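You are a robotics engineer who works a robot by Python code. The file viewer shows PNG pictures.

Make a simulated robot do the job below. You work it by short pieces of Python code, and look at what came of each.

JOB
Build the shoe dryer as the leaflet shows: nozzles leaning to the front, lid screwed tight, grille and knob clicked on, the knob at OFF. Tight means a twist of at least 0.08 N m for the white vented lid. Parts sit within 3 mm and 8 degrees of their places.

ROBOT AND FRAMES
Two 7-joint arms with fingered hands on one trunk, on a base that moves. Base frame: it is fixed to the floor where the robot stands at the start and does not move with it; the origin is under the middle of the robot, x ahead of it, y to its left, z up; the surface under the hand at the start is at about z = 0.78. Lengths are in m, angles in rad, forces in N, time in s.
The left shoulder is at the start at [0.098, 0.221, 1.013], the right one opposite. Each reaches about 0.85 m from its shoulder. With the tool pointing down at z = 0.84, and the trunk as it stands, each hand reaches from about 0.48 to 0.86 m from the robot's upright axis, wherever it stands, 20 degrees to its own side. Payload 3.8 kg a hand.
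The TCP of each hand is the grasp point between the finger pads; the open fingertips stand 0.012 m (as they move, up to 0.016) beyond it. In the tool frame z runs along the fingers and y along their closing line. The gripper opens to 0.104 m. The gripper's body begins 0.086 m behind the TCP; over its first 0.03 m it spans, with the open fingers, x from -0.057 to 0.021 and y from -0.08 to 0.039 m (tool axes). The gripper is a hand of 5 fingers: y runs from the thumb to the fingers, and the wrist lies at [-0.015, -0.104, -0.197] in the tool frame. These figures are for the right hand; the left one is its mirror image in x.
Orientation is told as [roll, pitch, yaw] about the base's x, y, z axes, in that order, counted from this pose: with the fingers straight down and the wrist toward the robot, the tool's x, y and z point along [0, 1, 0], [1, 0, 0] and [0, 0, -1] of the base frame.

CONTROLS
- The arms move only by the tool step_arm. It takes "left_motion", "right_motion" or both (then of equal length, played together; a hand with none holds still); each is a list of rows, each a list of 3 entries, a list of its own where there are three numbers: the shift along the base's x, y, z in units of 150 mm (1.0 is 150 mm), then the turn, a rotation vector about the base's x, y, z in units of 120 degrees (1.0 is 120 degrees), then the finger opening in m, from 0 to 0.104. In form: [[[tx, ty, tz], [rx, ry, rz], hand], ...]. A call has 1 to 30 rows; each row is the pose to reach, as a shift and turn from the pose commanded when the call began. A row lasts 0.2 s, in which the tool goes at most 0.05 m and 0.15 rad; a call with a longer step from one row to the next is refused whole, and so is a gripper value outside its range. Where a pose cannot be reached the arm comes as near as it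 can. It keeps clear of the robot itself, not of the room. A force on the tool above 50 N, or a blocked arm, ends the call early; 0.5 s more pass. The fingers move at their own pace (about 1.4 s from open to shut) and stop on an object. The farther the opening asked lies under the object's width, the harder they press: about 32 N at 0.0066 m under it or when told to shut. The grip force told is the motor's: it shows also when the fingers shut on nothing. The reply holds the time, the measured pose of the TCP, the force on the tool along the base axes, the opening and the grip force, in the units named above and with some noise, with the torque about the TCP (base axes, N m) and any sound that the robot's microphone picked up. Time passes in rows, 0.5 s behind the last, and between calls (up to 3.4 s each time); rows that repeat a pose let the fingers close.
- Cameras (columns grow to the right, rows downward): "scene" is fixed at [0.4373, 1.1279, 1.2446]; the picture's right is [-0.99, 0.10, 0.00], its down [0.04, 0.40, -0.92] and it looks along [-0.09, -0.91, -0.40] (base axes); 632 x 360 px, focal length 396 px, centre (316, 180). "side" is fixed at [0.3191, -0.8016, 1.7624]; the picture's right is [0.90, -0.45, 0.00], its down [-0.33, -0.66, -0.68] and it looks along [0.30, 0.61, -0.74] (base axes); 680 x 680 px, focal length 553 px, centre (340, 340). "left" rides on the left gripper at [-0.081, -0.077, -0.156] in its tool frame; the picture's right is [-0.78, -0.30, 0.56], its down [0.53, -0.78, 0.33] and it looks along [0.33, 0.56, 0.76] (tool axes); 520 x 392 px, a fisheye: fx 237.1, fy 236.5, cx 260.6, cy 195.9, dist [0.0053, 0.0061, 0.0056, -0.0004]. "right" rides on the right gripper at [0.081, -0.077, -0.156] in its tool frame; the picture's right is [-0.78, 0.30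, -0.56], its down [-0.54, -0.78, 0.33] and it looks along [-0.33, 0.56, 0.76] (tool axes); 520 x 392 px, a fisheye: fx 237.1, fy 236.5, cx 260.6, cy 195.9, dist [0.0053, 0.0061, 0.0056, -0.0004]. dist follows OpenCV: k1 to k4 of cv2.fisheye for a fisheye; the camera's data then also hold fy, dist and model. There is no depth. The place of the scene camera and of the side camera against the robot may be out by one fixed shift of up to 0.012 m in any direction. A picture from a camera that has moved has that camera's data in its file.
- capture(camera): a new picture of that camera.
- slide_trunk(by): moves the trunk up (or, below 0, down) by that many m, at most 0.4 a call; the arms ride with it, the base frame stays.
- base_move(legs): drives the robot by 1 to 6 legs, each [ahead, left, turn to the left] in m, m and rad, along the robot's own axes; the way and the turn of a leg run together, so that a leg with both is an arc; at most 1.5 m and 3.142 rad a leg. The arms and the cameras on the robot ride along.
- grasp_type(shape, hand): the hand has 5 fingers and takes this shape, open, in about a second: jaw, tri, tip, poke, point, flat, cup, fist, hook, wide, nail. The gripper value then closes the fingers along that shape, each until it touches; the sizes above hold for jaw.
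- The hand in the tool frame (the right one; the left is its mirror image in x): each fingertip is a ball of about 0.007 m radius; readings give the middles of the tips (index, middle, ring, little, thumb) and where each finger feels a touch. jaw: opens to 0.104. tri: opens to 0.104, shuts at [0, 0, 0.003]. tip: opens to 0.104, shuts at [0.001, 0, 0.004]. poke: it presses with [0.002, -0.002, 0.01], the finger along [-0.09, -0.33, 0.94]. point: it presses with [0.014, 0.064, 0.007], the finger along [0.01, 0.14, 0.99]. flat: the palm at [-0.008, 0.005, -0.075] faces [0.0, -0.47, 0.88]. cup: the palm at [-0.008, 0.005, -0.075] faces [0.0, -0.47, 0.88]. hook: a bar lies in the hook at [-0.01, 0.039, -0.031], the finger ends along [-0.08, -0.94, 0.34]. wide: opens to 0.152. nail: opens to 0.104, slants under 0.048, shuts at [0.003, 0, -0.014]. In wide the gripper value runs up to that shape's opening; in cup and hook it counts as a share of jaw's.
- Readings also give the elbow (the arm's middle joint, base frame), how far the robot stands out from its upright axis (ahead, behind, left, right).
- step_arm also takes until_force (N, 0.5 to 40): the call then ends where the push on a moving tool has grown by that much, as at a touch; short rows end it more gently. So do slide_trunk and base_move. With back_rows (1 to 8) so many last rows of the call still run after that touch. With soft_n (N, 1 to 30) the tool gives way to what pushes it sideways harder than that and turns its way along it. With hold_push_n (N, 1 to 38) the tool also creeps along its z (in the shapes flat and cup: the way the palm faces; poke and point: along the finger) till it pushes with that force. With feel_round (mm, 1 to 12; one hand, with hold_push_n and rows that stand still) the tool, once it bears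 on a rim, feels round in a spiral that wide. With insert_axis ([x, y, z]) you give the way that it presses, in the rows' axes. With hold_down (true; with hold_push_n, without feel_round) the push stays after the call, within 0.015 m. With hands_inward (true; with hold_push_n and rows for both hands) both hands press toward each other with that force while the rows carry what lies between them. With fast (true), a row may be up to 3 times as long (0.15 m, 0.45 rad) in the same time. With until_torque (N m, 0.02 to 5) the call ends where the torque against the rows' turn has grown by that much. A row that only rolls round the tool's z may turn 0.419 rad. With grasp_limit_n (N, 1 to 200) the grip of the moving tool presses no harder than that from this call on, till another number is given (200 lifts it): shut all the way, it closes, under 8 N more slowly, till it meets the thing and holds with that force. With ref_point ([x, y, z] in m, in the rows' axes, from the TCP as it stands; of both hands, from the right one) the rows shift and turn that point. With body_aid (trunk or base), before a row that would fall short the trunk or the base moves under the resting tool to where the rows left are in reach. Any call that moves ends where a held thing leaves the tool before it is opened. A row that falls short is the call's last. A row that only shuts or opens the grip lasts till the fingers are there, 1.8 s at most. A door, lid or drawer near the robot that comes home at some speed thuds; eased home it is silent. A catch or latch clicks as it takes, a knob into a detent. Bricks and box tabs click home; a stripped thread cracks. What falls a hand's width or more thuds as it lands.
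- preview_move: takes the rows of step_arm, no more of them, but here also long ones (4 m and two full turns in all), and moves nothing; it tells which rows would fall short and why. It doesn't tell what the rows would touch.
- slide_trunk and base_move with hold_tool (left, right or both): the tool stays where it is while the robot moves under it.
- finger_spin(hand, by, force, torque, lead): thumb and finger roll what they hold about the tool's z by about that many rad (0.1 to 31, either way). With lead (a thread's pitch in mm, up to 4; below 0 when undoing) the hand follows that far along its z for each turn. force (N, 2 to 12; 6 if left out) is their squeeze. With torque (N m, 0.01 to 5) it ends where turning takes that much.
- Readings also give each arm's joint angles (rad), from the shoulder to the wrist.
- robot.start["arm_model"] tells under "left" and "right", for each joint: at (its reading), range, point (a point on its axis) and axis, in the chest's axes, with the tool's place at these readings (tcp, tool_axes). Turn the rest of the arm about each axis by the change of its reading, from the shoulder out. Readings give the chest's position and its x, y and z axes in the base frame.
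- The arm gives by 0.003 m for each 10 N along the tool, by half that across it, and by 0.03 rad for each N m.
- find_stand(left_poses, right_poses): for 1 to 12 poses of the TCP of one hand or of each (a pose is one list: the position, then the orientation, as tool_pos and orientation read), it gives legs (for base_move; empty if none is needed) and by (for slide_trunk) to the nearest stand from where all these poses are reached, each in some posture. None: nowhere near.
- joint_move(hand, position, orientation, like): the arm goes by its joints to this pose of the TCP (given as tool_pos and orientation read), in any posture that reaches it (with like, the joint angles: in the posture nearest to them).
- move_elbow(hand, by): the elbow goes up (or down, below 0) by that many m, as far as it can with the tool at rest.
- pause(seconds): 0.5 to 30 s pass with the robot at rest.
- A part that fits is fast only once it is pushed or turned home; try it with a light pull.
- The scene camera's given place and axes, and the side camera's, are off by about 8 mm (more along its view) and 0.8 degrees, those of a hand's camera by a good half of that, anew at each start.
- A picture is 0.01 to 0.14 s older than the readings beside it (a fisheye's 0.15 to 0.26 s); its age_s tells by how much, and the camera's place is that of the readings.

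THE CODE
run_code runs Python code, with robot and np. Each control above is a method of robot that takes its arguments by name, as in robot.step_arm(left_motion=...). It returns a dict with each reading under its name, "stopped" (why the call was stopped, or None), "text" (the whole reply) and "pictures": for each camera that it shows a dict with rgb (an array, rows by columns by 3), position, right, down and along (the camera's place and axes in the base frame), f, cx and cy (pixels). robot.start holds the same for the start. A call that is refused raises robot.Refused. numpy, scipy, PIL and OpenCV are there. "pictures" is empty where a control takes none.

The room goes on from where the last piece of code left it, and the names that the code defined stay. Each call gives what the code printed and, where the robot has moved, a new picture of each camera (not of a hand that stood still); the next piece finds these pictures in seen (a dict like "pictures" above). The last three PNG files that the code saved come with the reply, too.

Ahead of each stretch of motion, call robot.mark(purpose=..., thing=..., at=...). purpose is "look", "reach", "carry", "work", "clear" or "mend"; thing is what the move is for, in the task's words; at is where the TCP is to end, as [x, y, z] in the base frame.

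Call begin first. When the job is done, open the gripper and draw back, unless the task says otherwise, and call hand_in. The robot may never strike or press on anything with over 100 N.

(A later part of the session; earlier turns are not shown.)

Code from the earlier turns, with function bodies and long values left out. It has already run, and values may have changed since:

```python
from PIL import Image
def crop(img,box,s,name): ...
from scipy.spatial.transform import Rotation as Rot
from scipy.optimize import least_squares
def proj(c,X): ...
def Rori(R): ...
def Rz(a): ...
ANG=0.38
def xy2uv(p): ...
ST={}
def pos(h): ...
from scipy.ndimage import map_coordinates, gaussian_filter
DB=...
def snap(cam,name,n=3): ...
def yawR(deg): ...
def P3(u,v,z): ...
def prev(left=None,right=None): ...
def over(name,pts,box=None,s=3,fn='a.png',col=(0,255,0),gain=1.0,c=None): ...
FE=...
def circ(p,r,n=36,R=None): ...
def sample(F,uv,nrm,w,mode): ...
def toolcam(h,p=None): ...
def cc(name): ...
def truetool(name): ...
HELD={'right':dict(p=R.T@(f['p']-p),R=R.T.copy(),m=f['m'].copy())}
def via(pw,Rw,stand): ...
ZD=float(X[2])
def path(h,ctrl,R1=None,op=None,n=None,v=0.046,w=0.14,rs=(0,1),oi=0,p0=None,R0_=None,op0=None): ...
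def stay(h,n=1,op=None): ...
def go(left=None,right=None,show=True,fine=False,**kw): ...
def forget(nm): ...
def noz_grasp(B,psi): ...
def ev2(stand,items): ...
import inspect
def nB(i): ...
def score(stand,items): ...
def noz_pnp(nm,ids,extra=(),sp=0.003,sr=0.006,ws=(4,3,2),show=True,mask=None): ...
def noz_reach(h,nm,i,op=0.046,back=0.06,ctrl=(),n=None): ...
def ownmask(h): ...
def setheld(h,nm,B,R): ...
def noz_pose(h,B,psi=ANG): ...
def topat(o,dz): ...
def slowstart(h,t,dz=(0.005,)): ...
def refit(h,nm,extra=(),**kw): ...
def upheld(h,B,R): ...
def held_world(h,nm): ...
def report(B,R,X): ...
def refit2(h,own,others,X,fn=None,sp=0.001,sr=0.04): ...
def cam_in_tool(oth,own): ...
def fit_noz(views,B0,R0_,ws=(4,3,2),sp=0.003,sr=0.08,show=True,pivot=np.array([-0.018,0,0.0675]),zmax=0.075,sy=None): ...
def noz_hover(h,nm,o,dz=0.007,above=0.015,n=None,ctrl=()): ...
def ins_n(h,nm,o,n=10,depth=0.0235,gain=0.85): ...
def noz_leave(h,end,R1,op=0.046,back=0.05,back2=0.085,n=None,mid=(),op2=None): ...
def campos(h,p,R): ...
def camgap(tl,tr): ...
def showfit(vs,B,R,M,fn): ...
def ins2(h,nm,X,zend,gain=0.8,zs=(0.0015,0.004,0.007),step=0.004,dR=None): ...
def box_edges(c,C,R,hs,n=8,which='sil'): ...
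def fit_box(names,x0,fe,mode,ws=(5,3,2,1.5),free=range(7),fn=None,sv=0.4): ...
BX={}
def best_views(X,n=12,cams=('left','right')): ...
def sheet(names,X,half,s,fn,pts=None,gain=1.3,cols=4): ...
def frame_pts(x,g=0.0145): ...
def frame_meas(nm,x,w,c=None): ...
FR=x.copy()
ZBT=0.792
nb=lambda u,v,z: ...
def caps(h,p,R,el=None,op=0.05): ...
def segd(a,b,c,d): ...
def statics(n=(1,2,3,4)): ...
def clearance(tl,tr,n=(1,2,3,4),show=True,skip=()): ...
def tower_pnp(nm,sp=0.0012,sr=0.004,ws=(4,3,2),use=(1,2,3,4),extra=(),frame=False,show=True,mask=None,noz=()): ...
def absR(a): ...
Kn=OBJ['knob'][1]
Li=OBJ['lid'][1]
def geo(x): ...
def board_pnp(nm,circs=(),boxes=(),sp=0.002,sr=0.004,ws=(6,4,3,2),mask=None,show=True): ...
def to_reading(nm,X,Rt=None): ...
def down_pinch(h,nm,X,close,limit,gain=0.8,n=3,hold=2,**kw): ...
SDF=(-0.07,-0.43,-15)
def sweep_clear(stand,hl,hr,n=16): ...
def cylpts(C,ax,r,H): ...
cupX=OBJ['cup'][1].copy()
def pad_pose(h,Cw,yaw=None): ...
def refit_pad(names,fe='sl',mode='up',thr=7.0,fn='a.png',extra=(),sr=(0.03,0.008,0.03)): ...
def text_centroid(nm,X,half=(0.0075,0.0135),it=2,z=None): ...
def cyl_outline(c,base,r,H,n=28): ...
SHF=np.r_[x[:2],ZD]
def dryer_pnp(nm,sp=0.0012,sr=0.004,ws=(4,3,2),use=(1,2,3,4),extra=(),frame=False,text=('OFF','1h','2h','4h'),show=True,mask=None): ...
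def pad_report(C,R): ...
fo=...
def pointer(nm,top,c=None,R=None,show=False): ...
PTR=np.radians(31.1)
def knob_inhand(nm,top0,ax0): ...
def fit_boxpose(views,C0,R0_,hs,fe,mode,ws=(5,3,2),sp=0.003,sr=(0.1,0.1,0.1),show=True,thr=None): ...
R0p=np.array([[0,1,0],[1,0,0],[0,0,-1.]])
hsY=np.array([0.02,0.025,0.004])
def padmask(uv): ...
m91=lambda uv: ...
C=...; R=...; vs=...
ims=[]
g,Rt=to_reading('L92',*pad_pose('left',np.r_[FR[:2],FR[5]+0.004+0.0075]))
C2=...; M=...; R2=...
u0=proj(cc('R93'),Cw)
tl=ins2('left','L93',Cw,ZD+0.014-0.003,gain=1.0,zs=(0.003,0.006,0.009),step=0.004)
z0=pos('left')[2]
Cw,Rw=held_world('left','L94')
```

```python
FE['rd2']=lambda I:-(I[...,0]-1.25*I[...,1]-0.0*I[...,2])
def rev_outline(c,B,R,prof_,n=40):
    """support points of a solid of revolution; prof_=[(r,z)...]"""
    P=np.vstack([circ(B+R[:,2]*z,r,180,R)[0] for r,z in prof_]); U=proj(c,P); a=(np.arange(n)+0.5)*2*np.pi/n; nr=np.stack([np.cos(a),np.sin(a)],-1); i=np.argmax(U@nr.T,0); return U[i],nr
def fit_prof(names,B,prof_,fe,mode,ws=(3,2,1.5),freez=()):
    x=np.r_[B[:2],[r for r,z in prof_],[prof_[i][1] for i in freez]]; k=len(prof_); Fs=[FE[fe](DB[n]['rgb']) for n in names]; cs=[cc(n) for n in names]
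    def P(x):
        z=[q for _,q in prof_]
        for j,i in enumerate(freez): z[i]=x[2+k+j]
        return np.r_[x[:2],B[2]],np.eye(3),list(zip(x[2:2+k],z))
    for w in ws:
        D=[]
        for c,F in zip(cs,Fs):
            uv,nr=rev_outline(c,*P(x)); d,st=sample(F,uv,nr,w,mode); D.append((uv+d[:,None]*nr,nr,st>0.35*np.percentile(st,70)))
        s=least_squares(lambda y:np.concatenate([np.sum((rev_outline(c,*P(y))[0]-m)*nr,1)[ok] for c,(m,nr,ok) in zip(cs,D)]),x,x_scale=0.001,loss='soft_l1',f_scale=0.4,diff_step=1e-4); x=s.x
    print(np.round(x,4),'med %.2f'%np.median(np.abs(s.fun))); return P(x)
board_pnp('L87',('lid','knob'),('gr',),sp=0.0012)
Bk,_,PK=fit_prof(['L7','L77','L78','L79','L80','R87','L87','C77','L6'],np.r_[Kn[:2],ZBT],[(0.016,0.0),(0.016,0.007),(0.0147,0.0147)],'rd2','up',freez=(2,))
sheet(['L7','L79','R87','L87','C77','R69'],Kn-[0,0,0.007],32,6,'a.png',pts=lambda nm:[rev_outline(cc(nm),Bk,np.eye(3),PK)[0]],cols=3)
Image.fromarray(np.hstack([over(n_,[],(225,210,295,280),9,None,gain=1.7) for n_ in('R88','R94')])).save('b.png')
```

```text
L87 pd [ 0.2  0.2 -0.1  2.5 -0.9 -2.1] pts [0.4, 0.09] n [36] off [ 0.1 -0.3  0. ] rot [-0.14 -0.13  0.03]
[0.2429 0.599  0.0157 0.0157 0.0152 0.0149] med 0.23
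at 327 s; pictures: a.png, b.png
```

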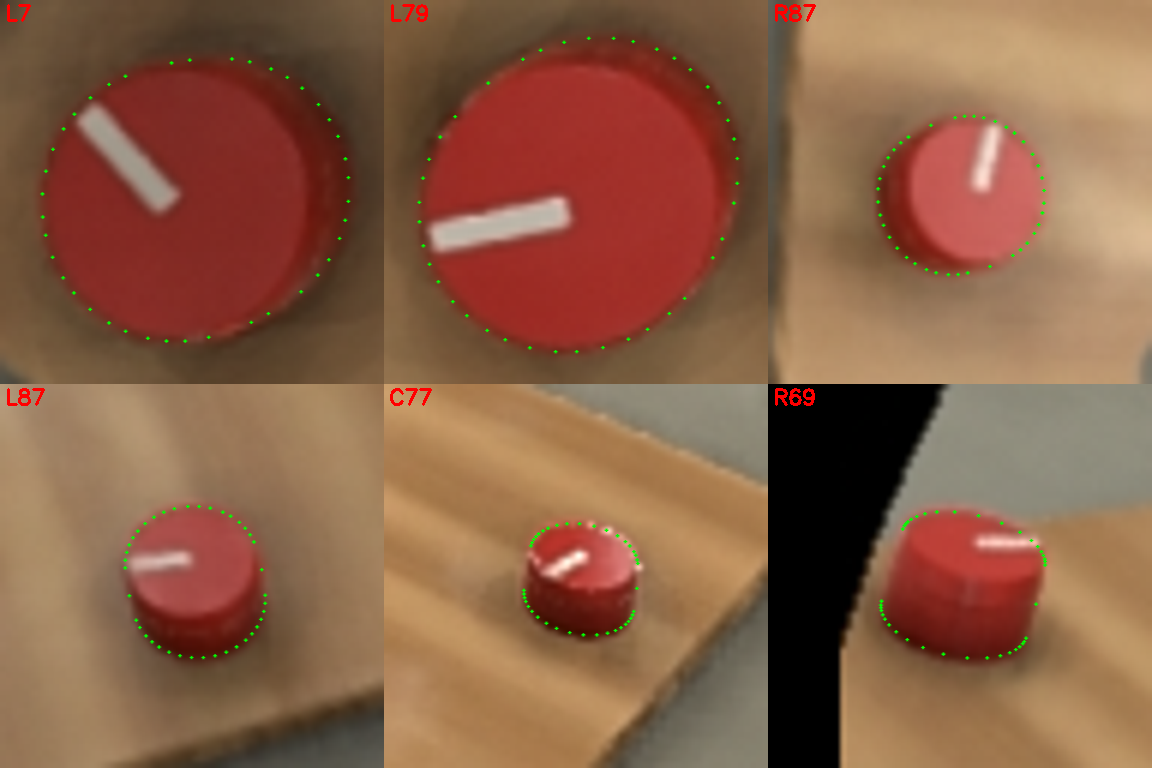

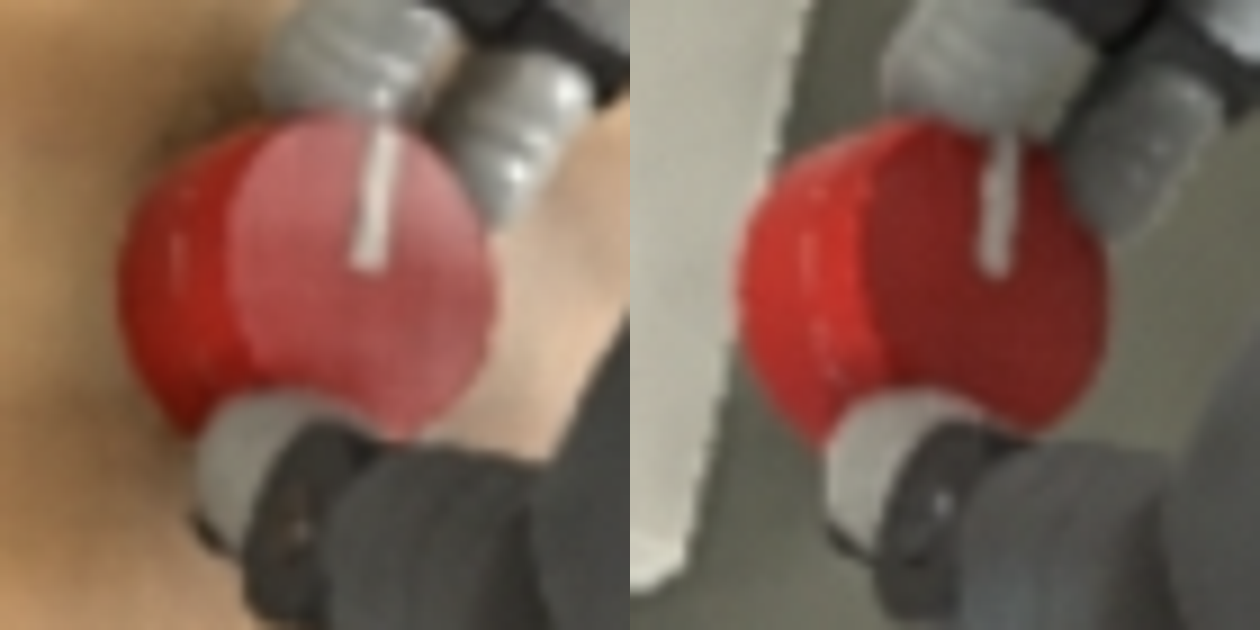

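```python
PK=[(0.0158,0.0),(0.0158,0.007),(0.0150,0.0149)]
def fit_rev(views,B0,R0_,prof_,fe,mode,ws=(4,3,2,1.5),sp=(0.0008,0.0008,0.003),sr=0.05,pivot=0.009,show=True):
    x=np.zeros(5); Fs=[FE[fe](DB[v[0]]['rgb']) for v in views]; nv=len(views); sh=np.zeros((nv,2)); own=[bool(v[3]) for v in views]
    def pose(x):
        R=R0_@Rot.from_rotvec([x[3],x[4],0]).as_matrix(); return B0+R0_@(x[:3]+[0,0,pivot])-R[:,2]*pivot,R
    for w in ws:
        D=[]
        for k,(v,F) in enumerate(zip(views,Fs)):
            uv,nr=rev_outline(v[1],*pose(x),prof_,n=60); uv=uv+sh[k]*1000; d,st=sample(F,uv,nr,w,mode); ok=st>0.25*np.percentile(st,70)
            if v[2] is not None: ok&=v[2](uv)
            D.append((uv+d[:,None]*nr,nr,ok))
        def f(y):
            S=y[5:5+2*nv].reshape(nv,2)*1000; b=y[5+2*nv:]*1000
            return np.concatenate([(np.sum((rev_outline(v[1],*pose(y),prof_,n=60)[0]+S[k]-d[0])*d[1],1)[d[2]]+b[k])/0.6 for k,(v,d) in enumerate(zip(views,D))]+[y[:3]/np.array(sp),y[3:5]/sr,(S/np.where(own,0.05,0.5)[:,None]).ravel(),b/0.3])
        y0=np.r_[x,sh.ravel(),np.zeros(nv)]
        jac=lambda y:np.stack([(f(y+e)-f(y-e))/2e-5 for e in np.eye(len(y))*1e-5],1)
        s=least_squares(f,y0,jac=jac,x_scale=0.001,loss='soft_l1',f_scale=0.7); x=s.x[:5]; sh=s.x[5:5+2*nv].reshape(nv,2)
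    B,R=pose(x)
    if show: Cv=np.linalg.inv(s.jac.T@s.jac); print('n',[int(d[2].sum()) for d in D],'d',np.round(x[:3]*1000,1),'tilt',np.round(np.degrees(x[3:]),1),'sd',np.round(np.sqrt(np.diag(Cv))[:5]*[1e3,1e3,1e3,57,57],1),'bias',np.round(s.x[-nv:]*1000,2),'B',np.round(B*1000,1))
    return B,R,[d[0][d[2]] for d in D]
kmask=lambda uv:~((uv[:,1]>253)&(uv[:,0]>246)&(uv[:,0]<273))&~((uv[:,1]<238)&(uv[:,0]>256))
ims=[]
for n_ in('R88','R89','R92','R94'):
    B,R,M=fit_rev([(n_,toolcam('right'),kmask,True)],np.array([0.0,0.0,0.0137]),R0p,PK,'rd2','up'); a=pointer(n_,B+R[:,2]*0.0149,c=toolcam('right'),R=R); print('   pointer',np.round(a[:3],4))
    ims.append(over(n_,[rev_outline(toolcam('right'),B,R,PK)[0],M[0],(B+R[:,2]*0.0149)[None]],(230,215,290,275),7,None,gain=1.6,c=toolcam('right')))
Image.fromarray(np.hstack(ims)).save('a.png'); print(ST['right_fingertips'])
```

```text
n [31] d [ 0.   1.  -1.1] tilt [-2.2  0.3] sd [0.7 0.8 1.5 2.6 2.7] bias [0.41] B [ 0.6 -0.1 14.8]
   pointer [ 0.1792 -2.8646  0.0086]
n [31] d [ 0.1  1.4 -0.7] tilt [-1.9 -0.2] sd [0.7 0.8 1.5 2.7 2.7] bias [0.39] B [ 1.1  0.1 14.4]
   pointer [12.6816  1.945   0.0071]
n [33] d [-0.1  0.9 -2.6] tilt [ 0.2 -0. ] sd [0.7 0.8 1.6 2.1 2.6] bias [0.46] B [ 0.9 -0.1 16.3]
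   pointer [ 2.9755 -5.4446  0.0033]
n [32] d [-0.   1.3 -2.6] tilt [0.6 0.2] sd [0.7 0.8 1.6 2.2 2.7] bias [0.33] B [ 1.4 -0.1 16.3]
   pointer [ 4.3855 -6.5031  0.0027]
[[0.0092, 0.0179, 0.0029], [-0.0085, 0.0168, 0.0041], [-0.0247, -0.0039, -0.0667], [-0.0372, -0.0045, -0.0709], [-0.0005, -0.0188, 0.0026]]
at 327 s; pictures: a.png
```

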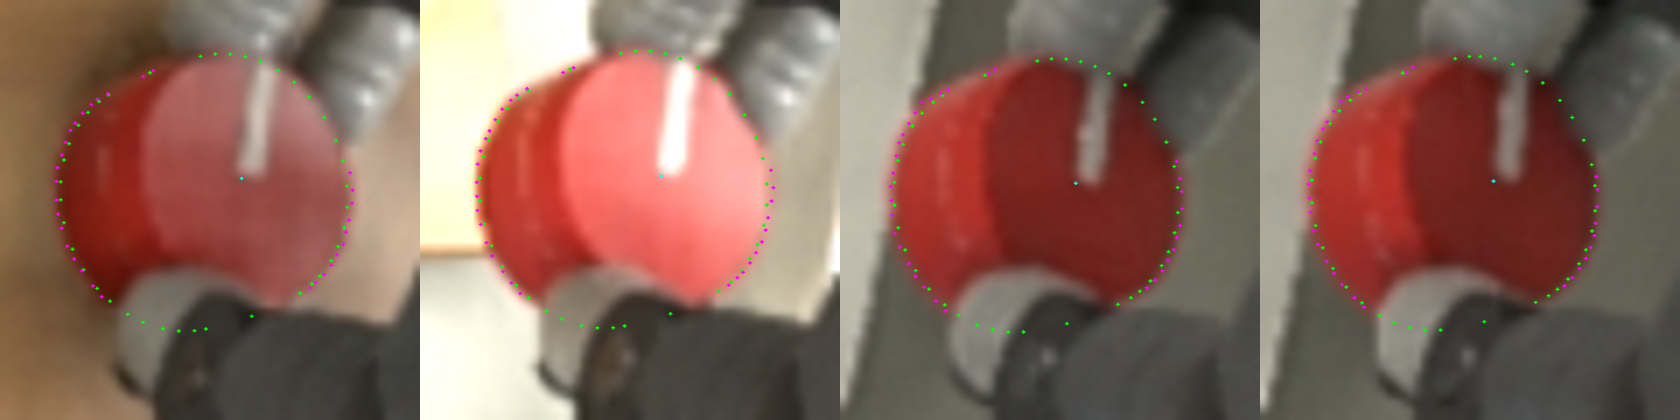

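```python
def pointer(nm,top,c=None,R=None,a0=0.0,rr=(0.002,0.0095)):
    c=cc(nm) if c is None else c; R=np.eye(3) if R is None else R; G_=DB[nm]['rgb'][...,1]; a=a0; off=0
    for it in range(4):
        d=R@[np.cos(a),np.sin(a),0]; n=R@[-np.sin(a),np.cos(a),0]; s=np.linspace(*rr,12); t=np.linspace(-0.0035,0.0035,41)
        X=top+0.0006*R[:,2]+s[:,None,None]*d+(t[None,:,None]+off)*n; uv=proj(c,X); I=map_coordinates(G_,[uv[...,1]-.5,uv[...,0]-.5],order=3)
        lo=np.minimum(I[:,:4].mean(1),I[:,-4:].mean(1))[:,None]; w=np.clip(I-lo-0.5*(I.max(1,keepdims=True)-lo),0,None); ce=(w*t).sum(1)/w.sum(1); k,b=np.polyfit(s,ce,1); a+=np.arctan(k); off+=b
    return np.degrees(a),off
print('board',[np.round(pointer(n_,Kn,a0=PTR),4).tolist() for n_ in('L7','L79','R87')])
for n_ in('R88','R92','R93','R94'):
    B,R,M=fit_rev([(n_,toolcam('right'),kmask,True)],np.array([0.0,0.0,0.0137]),R0p,PK,'rd2','up',show=False,sp=(0.0006,0.0006,0.003),sr=0.03); print(n_,np.round(B*1000,1),np.round(R[:,2],3),np.round(pointer(n_,B+R[:,2]*0.0149,c=toolcam('right'),R=R,a0=0.15),4))
KPa=np.radians(pointer('R94',B+R[:,2]*0.0149,c=toolcam('right'),R=R,a0=0.15)[0]); HELD['right']=dict(p=B,R=R@Rz(KPa),ax=R[:,2],kind='knob')
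# grille handle
def fit_handle():
    x=np.array([BX['gr'][0],BX['gr'][1],BX['gr'][2],0.005,0.015,0.795,0.807]); return x
xh=fit_handle(); Ch,Rh,hh=geo(xh)
sheet(['R30','R41','R52','L7','L17','L90','R80','C77'],Ch,36,5,'a.png',pts=lambda nm:[box_edges(cc(nm),Ch,Rh,hh,which='top')[1]],gain=1.5)
itC=[('gr','left',np.r_[BX['gr'][:2],0.806],absR(BX['gr'][2])),('grU','left',np.r_[BX['gr'][:2],0.90],absR(BX['gr'][2])),('lid','right',Li,yawR(-10)),('lidU','right',Li+[0,0,0.09],yawR(-10))]
res=[]
for u in(-0.03,0.0):
    for v in(0.40,0.45,0.5,0.55):
        for hd in(-15,-8,0):
            o=score((u,v,hd),itC); res.append((min(x[0] for x in o),u,v,hd,[float(round(x[0],2)) for x in o]))
res.sort(reverse=True)
for r in res[:10]: print(np.round(r[0],2),r[1:])
```

```text
board [[30.8475, 0.0002], [30.4137, 0.0002], [31.1953, -0.0004]]
R88 [ 0.6  0.1 15. ] [ 0.027  0.005 -1.   ] [12.2976 -0.0009]
R92 [ 0.8  0.  16.7] [-0.003 -0.001 -1.   ] [10.8842 -0.0011]
R93 [ 0.6  0.  16.7] [-0.013 -0.003 -1.   ] [15.2353 -0.0014]
R94 [ 1.2  0.1 16.6] [-0.006  0.001 -1.   ] [15.3806 -0.0015]
0.5 (0.0, 0.5, -8, [0.57, 0.54, 0.5, 0.5])
0.47 (0.0, 0.55, -15, [0.63, 0.61, 0.47, 0.47])
0.42 (0.0, 0.45, 0, [0.45, 0.42, 0.55, 0.55])
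0.42 (-0.03, 0.5, -8, [0.46, 0.42, 0.46, 0.45])
0.41 (-0.03, 0.55, -15, [0.54, 0.51, 0.41, 0.41])
0.38 (0.0, 0.4, 0, [0.6, 0.58, 0.38, 0.38])
0.34 (0.0, 0.55, -8, [0.38, 0.34, 0.66, 0.61])
0.34 (-0.03, 0.4, 0, [0.48, 0.45, 0.35, 0.34])
0.34 (0.0, 0.45, -8, [0.72, 0.71, 0.34, 0.34])
0.31 (0.0, 0.5, -15, [0.8, 0.78, 0.32, 0.31])
at 327 s; pictures: a.png
```

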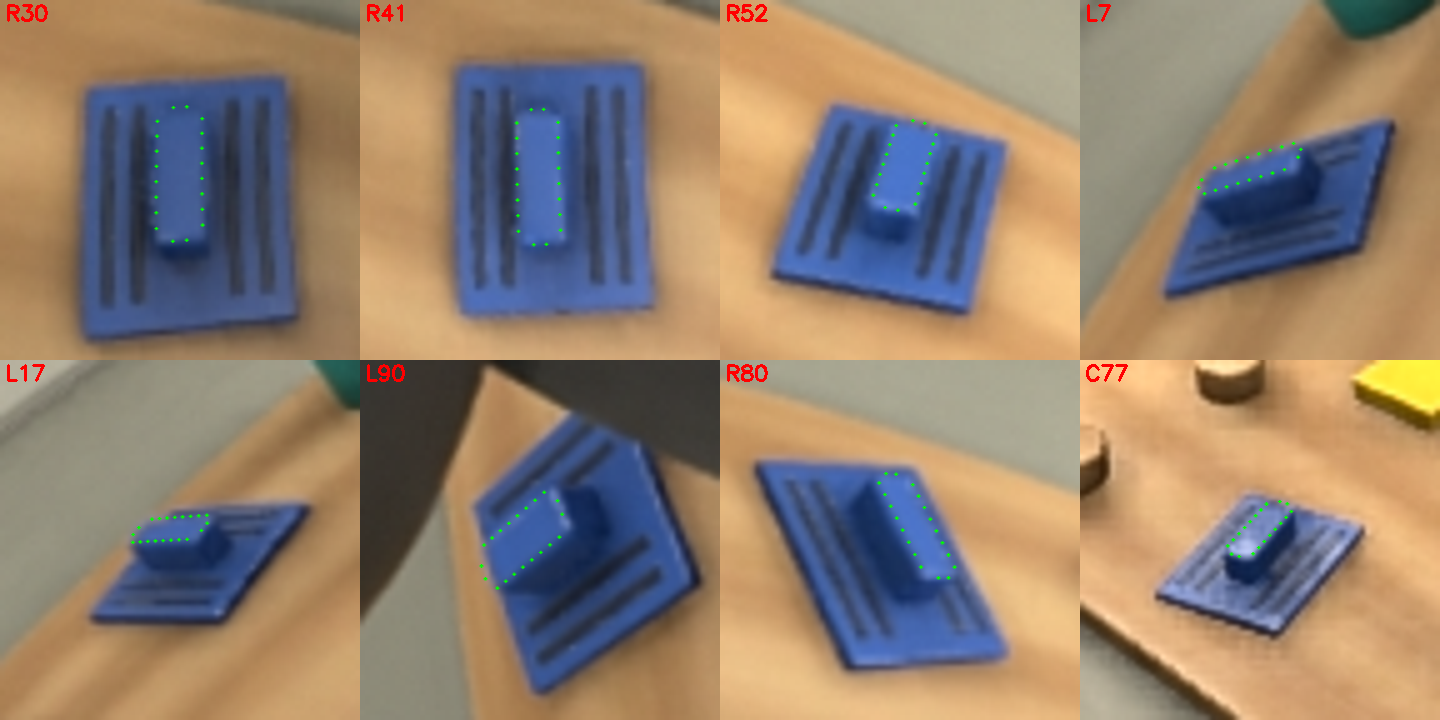

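```python
itC=[('gr','right',np.r_[BX['gr'][:2],0.806],absR(BX['gr'][2])),('grU','right',np.r_[BX['gr'][:2],0.90],absR(BX['gr'][2])),('lid','left',Li,yawR(-35)),('lidU','left',Li+[0,0,0.09],yawR(-35))]
res=[]
for u in(-0.03,-0.06):
    for v in(0.40,0.47,0.54,0.6):
        for hd in(-20,-12,-4):
            o=score((u,v,hd),itC); res.append((min(x[0] for x in o),u,v,hd,[float(round(x[0],2)) for x in o]))
res.sort(reverse=True)
for r in res[:8]: print(np.round(r[0],2),r[1:])
ev2(res[0][1:4],itC)
itD=[('cup0','left',cupX+[0,0,0.01],yawR(5)),('cup-40','left',cupX+[0,0,0.01],yawR(-45)),('Rwait','right',P3(0.34,-0.90,0.93),yawR(-25)),('Rframe','right',np.r_[FR[:2],0.875],yawR(0))]
for s in(SDF,(-0.07,-0.43,-22),(-0.05,-0.46,-18)): ev2(s,itD)
```

```text
0.55 (-0.06, 0.6, -4, [0.65, 0.55, 0.73, 0.71])
0.5 (-0.03, 0.6, -4, [0.61, 0.5, 0.79, 0.76])
0.5 (-0.06, 0.54, -4, [0.54, 0.5, 0.86, 0.77])
0.48 (-0.03, 0.6, -12, [0.51, 0.48, 0.82, 0.73])
0.47 (-0.03, 0.54, -4, [0.57, 0.47, 0.85, 0.76])
0.44 (-0.03, 0.47, -4, [0.47, 0.44, 0.79, 0.76])
0.32 (-0.03, 0.54, -12, [0.36, 0.32, 0.73, 0.73])
0.23 (-0.06, 0.47, -4, [0.3, 0.23, 0.88, 0.77])
stand (-0.06, 0.6, -4)
 gr     right err 0.000 margin 0.65 elbow uv [0.31 0.3 ] z 1.03 q [ 1.97  0.28 -1.81  0.83 -2.01  1.35 -1.69]
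 grU    right err 0.000 margin 0.55 elbow uv [0.31 0.31] z 1.07 q [ 2.11  0.25 -1.79  0.77 -1.93  1.46 -1.81]
 lid    left  err 0.000 margin 0.73 elbow uv [0.34 0.86] z 0.97 q [ 1.72  0.33 -1.33  1.36  1.08 -1.14  0.5 ]
 lidU   left  err 0.000 margin 0.71 elbow uv [0.35 0.85] z 1.03 q [ 1.91  0.31 -1.34  1.31  1.25 -1.23  0.48]
stand (-0.07, -0.43, -15)
 cup0   left  err 0.000 margin 0.17 elbow uv [ 0.33 -0.41] z 1.05 q [ 2.01 -0.23 -1.62  0.96  1.07 -1.56  1.54]
 cup-40 left  err 0.000 margin 0.46 elbow uv [ 0.36 -0.33] z 1.01 q [ 1.88  0.06 -1.43  1.24  1.11 -1.19  0.7 ]
 Rwait  right err 0.000 margin 0.39 elbow uv [-0.06 -0.96] z 1.02 q [ 1.74  1.5  -1.06  2.13 -1.84  1.43 -2.35]
 Rframe right err 0.000 margin 0.71 elbow uv [ 0.17 -0.88] z 1.06 q [ 2.07  0.66 -1.61  1.81 -1.94  1.21 -2.17]
stand (-0.07, -0.43, -22)
 cup0   left  err 0.000 margin 0.39 elbow uv [ 0.36 -0.4 ] z 1.06 q [ 2.06 -0.01 -1.69  1.18  1.14 -1.58  1.65]
 cup-40 left  err 0.000 margin 0.67 elbow uv [ 0.39 -0.33] z 1.01 q [ 1.86  0.27 -1.42  1.41  1.08 -1.24  0.78]
 Rwait  right err 0.000 margin 0.47 elbow uv [-0.06 -0.97] z 1.03 q [ 1.99  1.29 -1.33  2.04 -1.86  1.41 -2.33]
 Rframe right err 0.000 margin 0.79 elbow uv [ 0.15 -0.87] z 1.06 q [ 2.08  0.46 -1.63  1.67 -1.9   1.16 -2.21]
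stand (-0.05, -0.46, -18)
 cup0   left  err 0.000 margin 0.39 elbow uv [ 0.38 -0.4 ] z 1.07 q [ 2.1  -0.01 -1.71  1.3   1.18 -1.58  1.71]
 cup-40 left  err 0.000 margin 0.67 elbow uv [ 0.4  -0.32] z 1.01 q [ 1.87  0.27 -1.44  1.51  1.09 -1.24  0.82]
 Rwait  right err 0.000 margin 0.30 elbow uv [-0.05 -0.99] z 1.02 q [ 1.87  1.44 -1.18  2.22 -1.85  1.47 -2.26]
 Rframe right err 0.000 margin 0.68 elbow uv [ 0.19 -0.9 ] z 1.07 q [ 2.09  0.55 -1.63  1.83 -1.94  1.22 -2.08]
at 327 s; pictures: none, as the robot has not moved
```

```python
SC=(-0.05,0.57,-5); waitL=(P3(0.515,0.60,0.925),yawR(-35)); pL,RL=via(*waitL,SC); print(xy2uv(pL))
HELD['right']['p']=np.array([0.0009,0.0001,0.0163]); HELD['right']['R']=R0p@Rz(np.radians(13.5))
p0=pos('left')
tl=stay('left',1,0.056)+path('left',[p0+[0,0,0.02],p0+[0,0,0.055],p0+[0,0,0.068]+Rz(ANG)@[-0.012,0.06,0],pL],RL,0.064,op0=0.056,oi=0.5,rs=(0.2,1))
dryer_pnp('R94',use=(2,3,4))
gk,Rk=to_reading('R94',*pad_pose('right',SHF+[0,0,0.010+0.0065],ANG)); print(gk,Rori(Rk))
tr=stay('right',4)+path('right',[gk+[0,0,0.025],gk],Rk,n=8,rs=(0,0.75))
print(len(tl),len(tr)); o=clearance(tl,tr); r=prev(tl,tr)
if 'every row' in r['text'] and min(o['arms'])[0]>0.005:
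    robot.mark(purpose='carry',thing='red knob',at=list(map(float,gk-[0,0,0.016])))
    go(tl,tr); snap('right','R95',5);snap('left','L95');snap('side','S95')
    over('R95',[],(120,120,330,320),4.5,'a.png',gain=1.4); crop(DB['S95']['rgb'],(380,400,600,600),4.5,'b.png')
```

```text
[ 0.5072 -0.4872]
R94 pd [-0.   0.6 -1.  -1.9 -0.4  1.9] n [26, 26, 26] [0.2, 0.14, 0.13, 0.08] [] off [-1.4 -0.3  0.4] rot [ 0.03  0.07 -0.13]
[ 0.7667 -0.5823  0.8667] [-0.0008 -0.0011  0.1467]
12 12
clear arms 0.019 (2, 'cam', 'cam') [34, 30, 19, 19, 53, 87, 120, 149, 170, 185, 191, 192]
clear left 0.029 (0, 'fing2', 'tower1') [28, 28, 28, 29, 31, 32, 41, 52, 61, 67, 70, 71]
clear right 0.043 (6, 'fing2', 'noz4-1') [52, 52, 52, 52, 50, 45, 43, 45, 50, 52, 51, 51]
preview 12 every row is in reach
left fingertips at the last pose, as now bent (base frame): [[0.675, -0.274, 0.922], [0.654, -0.255, 0.985], [0.658, -0.24, 0.992], [0.662, -0.228, 0.997], [0.629, -0.255, 0.923]]
right fingertips at the last pose, as now bent (base frame): [[0.782, -0.571, 0.864], [0.784, -0.589, 0.863], [0.765, -0.608, 0.933], [0.766, -0.62, 0.938], [0.747, -0.585, 0.864]]
t 331.2 stopped:  | base [0.1076, -0.4192, 0.137]
   left [0.6514, -0.2648, 0.9251] [0.001, -0.001, -0.395] F [-0.1, 0.7, -0.4] T [0.01, 0.03, -0.02] op 0.0608 g 0.0 elb [ 0.35 -0.1 ] 1.04
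   right [0.7662, -0.5842, 0.8679] [0.001, 0.0, 0.151] F [0.4, -0.2, 0.6] T [-0.01, 0.02, 0.0] op 0.0206 g 21.5 elb [ 0.09 -0.94] 1.0
   >> ['right_touch: [[0.0069, 0.0143, 0.0054], [-0.0074, 0.0138, 0.0072], -, -, [0.0007, -0.0156, 0.0031]]']
   err left [-0.4 -0.5  0.1] [ 0.03 -0.07 -0.48]
   err right [-0.5 -1.9  1.2] [0.09 0.08 0.24]
at 331 s; pictures: scene, right, left, side, a.png, b.png
```

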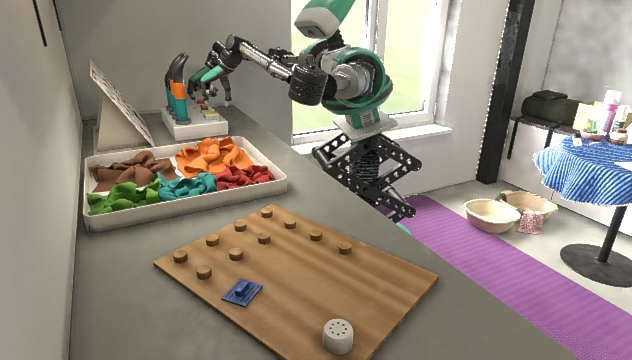

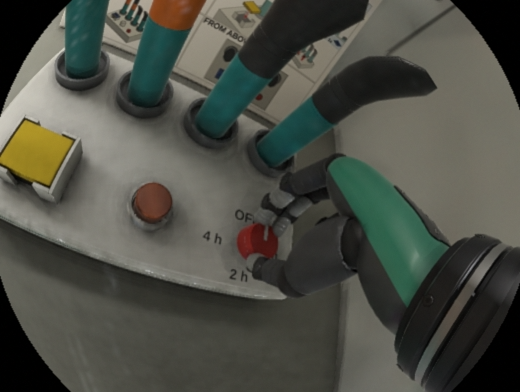

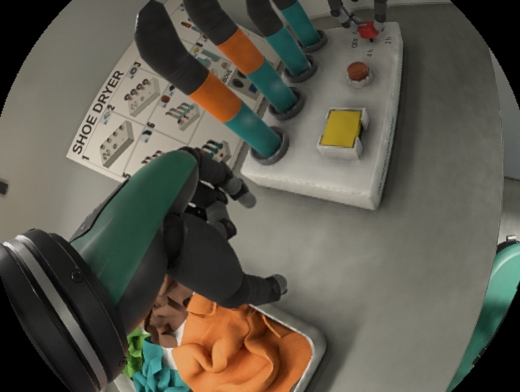

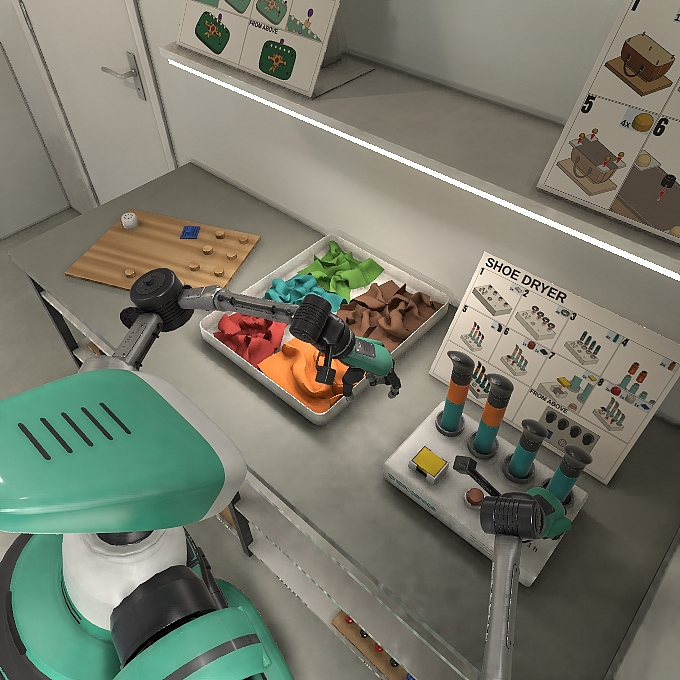

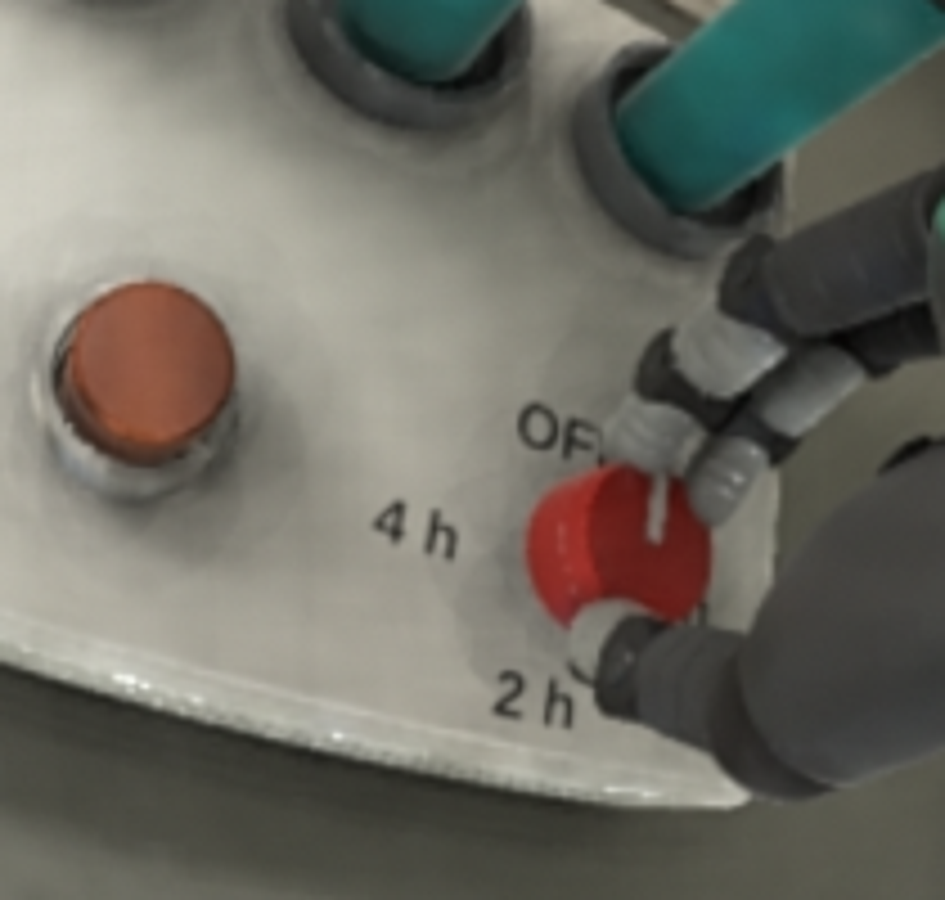

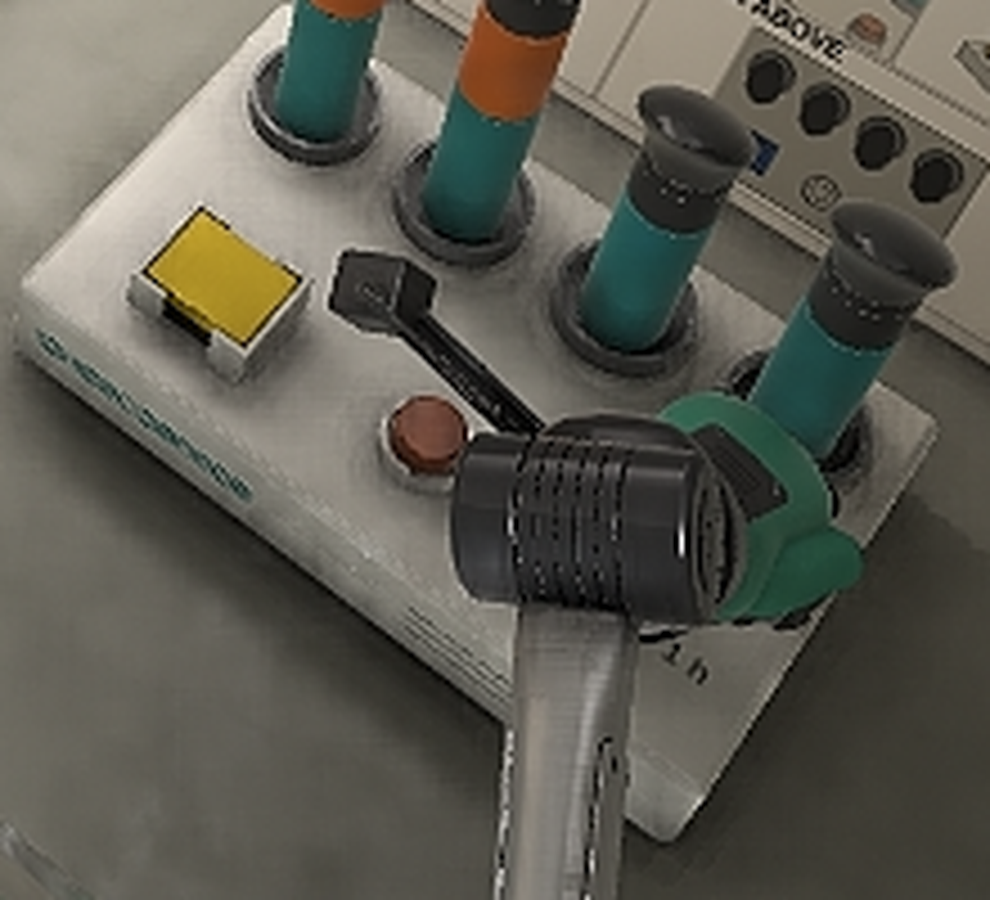

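```python
src=inspect.getsource(dryer_pnp).replace("if free(proj(c,TX[k])[None],16)[0]:","if force or free(proj(c,TX[k])[None],16)[0]:").replace("show=True,mask=None):","show=True,mask=None,force=False):")
exec(src); DP_SRC=src
dryer_pnp('R95',use=(1,2,3),text=('4h','2h'),force=True); dryer_pnp('L95',use=(2,3),text=('4h','2h'),force=True)
Bw,Rw=held_world('right','R95'); print('model',np.round(Rz(ANG).T@(Bw-SHF)*1000,1))
kmask=lambda uv:~((uv[:,1]>253)&(uv[:,0]>245)&(uv[:,0]<273))&~((uv[:,1]<238)&(uv[:,0]>254))
for vs in([('R95',cc('R95'),kmask,True)],[('R95',cc('R95'),kmask,True),('L95',cc('L95'),lambda uv:uv[:,1]>27,False)]):
    B,R,M=fit_rev(vs,Bw,Rw,PK,'rd2','up',sp=(0.0006,0.0006,0.003),sr=0.03); print('fit',np.round(Rz(ANG).T@(B-SHF)*1000,1),'pointer rel',np.round(pointer('R95',B+R[:,2]*0.0149,R=R),4),np.degrees(np.arctan2(R[1,0],R[0,0])-ANG))
u0=proj(cc('L95'),B)
Image.fromarray(np.hstack([over('R95',[rev_outline(cc('R95'),B,R,PK)[0],M[0]],(225,210,295,280),9,None,gain=1.5),over('L95',[rev_outline(cc('L95'),B,R,PK)[0],M[1],np.array([SHF,SHF+[0,0,0.01]])],(int(u0[0])-35,0,int(u0[0])+35,70),9,None,gain=1.5)])).save('a.png')
xY=np.r_[FR[:3],0.02,0.025,0.846,0.854]
def fit_top(names,x0,fe,mode,ws=(3,2,1.5)):
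    x=np.array([x0[0],x0[1],x0[2],x0[6],0,0]); hs=np.r_[x0[3:5],1e-5]; cs=[cc(n) for n in names]; Fs=[FE[fe](DB[n]['rgb']) for n in names]
    P=lambda x:(np.r_[x[:2],x[3]],Rz(x[2])@Rot.from_rotvec([x[4],x[5],0]).as_matrix())
    for w in ws:
        D=[]
        for c,F in zip(cs,Fs):
            A,uv,nr=box_edges(c,*P(x),hs,n=12,which='top'); d,st=sample(F,uv,nr,w,mode); ok=st>0.3*np.percentile(st,70); D.append((A[ok],(uv+d[:,None]*nr)[ok],nr[ok]))
        s=least_squares(lambda y:np.concatenate([np.sum((proj(c,P(y)[0]+(d[0]*hs)@P(y)[1].T)-d[1])*d[2],1)+y[6]*1000 for c,d in zip(cs,D)]),np.r_[x,0],x_scale=0.001,loss='cauchy',f_scale=0.5); x=s.x[:6]
    print('top centre-frame',np.round(Rz(ANG).T@(P(x)[0]-np.r_[FR[:2],FR[5]])*1000,1),'yaw %.1f tilt'%np.degrees(x[2]-FR[2]),np.round(np.degrees(x[4:]),1),'bias %.2f'%(s.x[6]*1000)); return x
xy_=fit_top(['R95','L95','S95'],xY,'yl2','up')
```

```text
R95 pd [-1.5  0.6 -0.5 -0.6  1.   3.3] n [27, 26, 25] [0.28, 8.13] [] off [-1.5  0.7 -0.6] rot [ 0.06 -0.06 -0.18]
L95 pd [-0.1  0.5 -0.  -3.5  1.9 -1.4] n [31, 25] [0.63, 0.51] [] off [-0.8  0.7 -0.4] rot [0.01 0.2  0.14]
model [-0.8 -0.6 16.7]
n [32] d [ 0.1  0.2 -0.4] tilt [0.6 0. ] sd [0.4 0.6 1.  1.7 1.6] bias [0.35] B [ 764.6 -582.2  850.6]
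fit [-0.8 -0.2 16.3] pointer rel [-1.1465 -0.0014] 0.195991290595113
n [32, 35] d [ 0.2  0.  -0.8] tilt [ 0.5 -0.1] sd [0.3 0.5 0.9 1.5 1.4] bias [ 0.38 -0.25] B [ 764.8 -582.4  850.2]
fit [-0.7 -0.5 16. ] pointer rel [-1.0214 -0.0014] 0.19533885039934293
top centre-frame [ 0.7  1.  -2.9] yaw -0.5 tilt [ 0.  -0.4] bias -0.28
at 331 s; pictures: a.png
```

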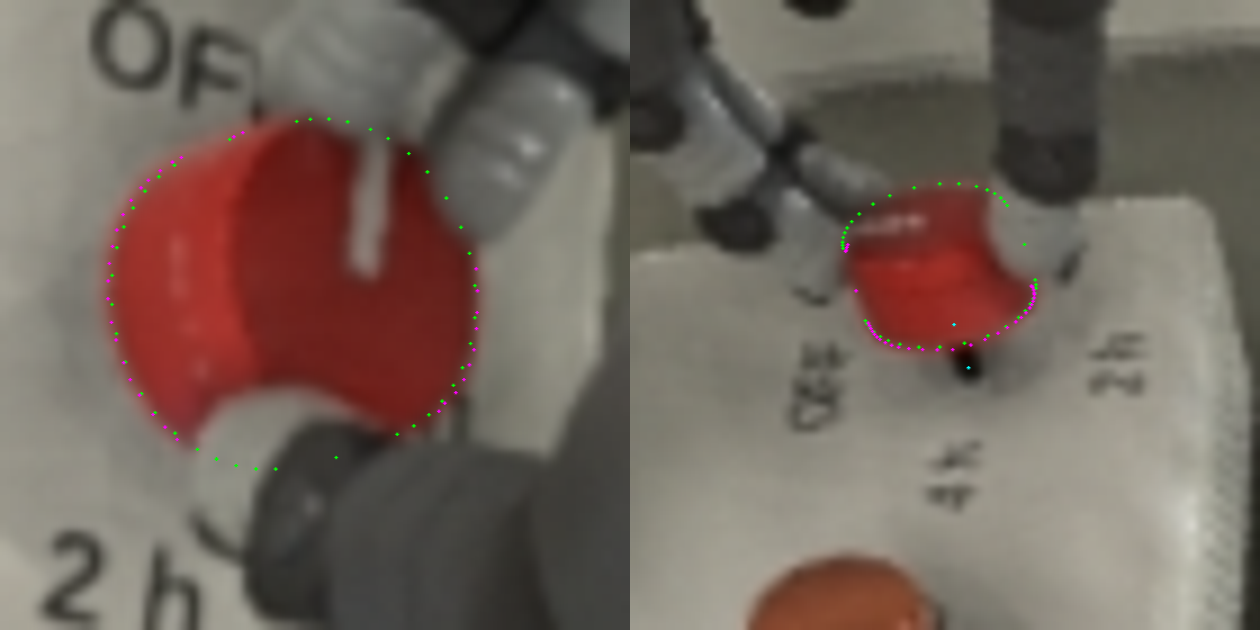

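```python
dryer_pnp('R95',use=(1,2,3),text=('4h',),force=True,frame=lambda P:xy2uv(FR)[1]-np.array([xy2uv(q)[1] for q in P])>0.0)
Bw,Rw=held_world('right','R95'); print('model',np.round(Rz(ANG).T@(Bw-SHF)*1000,1))
dryer_pnp('L95',use=(2,3),text=('OFF','4h','2h'),force=True)
B,R,M=fit_rev([('R95',cc('R95'),kmask,True),('L95',cc('L95'),lambda uv:uv[:,1]>27,False)],Bw,Rw,PK,'rd2','up',sp=(0.0006,0.0006,0.003),sr=0.03); print('fit',np.round(Rz(ANG).T@(B-SHF)*1000,1))
def rect(z): return np.array([[a*0.02,b*0.025,0] for a in(-1,1) for b in np.linspace(-1,1,11)]+[[a*0.02,b*0.025,0] for b in(-1,1) for a in np.linspace(-1,1,9)])@Rz(FR[2]).T+np.r_[FR[:2],z]
sheet(['S86','L92','R92','S95','R95','L95'],np.r_[FR[:2],0.85],42,6,'a.png',pts=[rect(ZD+0.010),rect(ZD+0.0132)],cols=3,gain=1.8)
over('R95',[],(0,105,90,210),9,'b.png',gain=1.8)
```

```text
R95 pd [-0.9  0.5 -0.4  0.5  0.   0.7] n [27, 26, 25] [0.58] [15] off [-0.9  0.5 -0.3] rot [ 0.03 -0.03 -0.01]
model [-0.4 -1.  17. ]
L95 pd [ 0.   0.4  0.1 -3.7  1.5 -1.8] n [31, 25] [0.2, 0.59, 0.61] [] off [-0.8  0.6 -0.5] rot [0.01 0.19 0.17]
n [32, 35] d [ 0.2  0.  -0.8] tilt [ 0.5 -0.2] sd [0.3 0.5 0.9 1.5 1.4] bias [ 0.39 -0.24] B [ 765.4 -582.6  850.5]
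fit [-0.2 -0.9 16.2]
at 331 s; pictures: a.png, b.png
```

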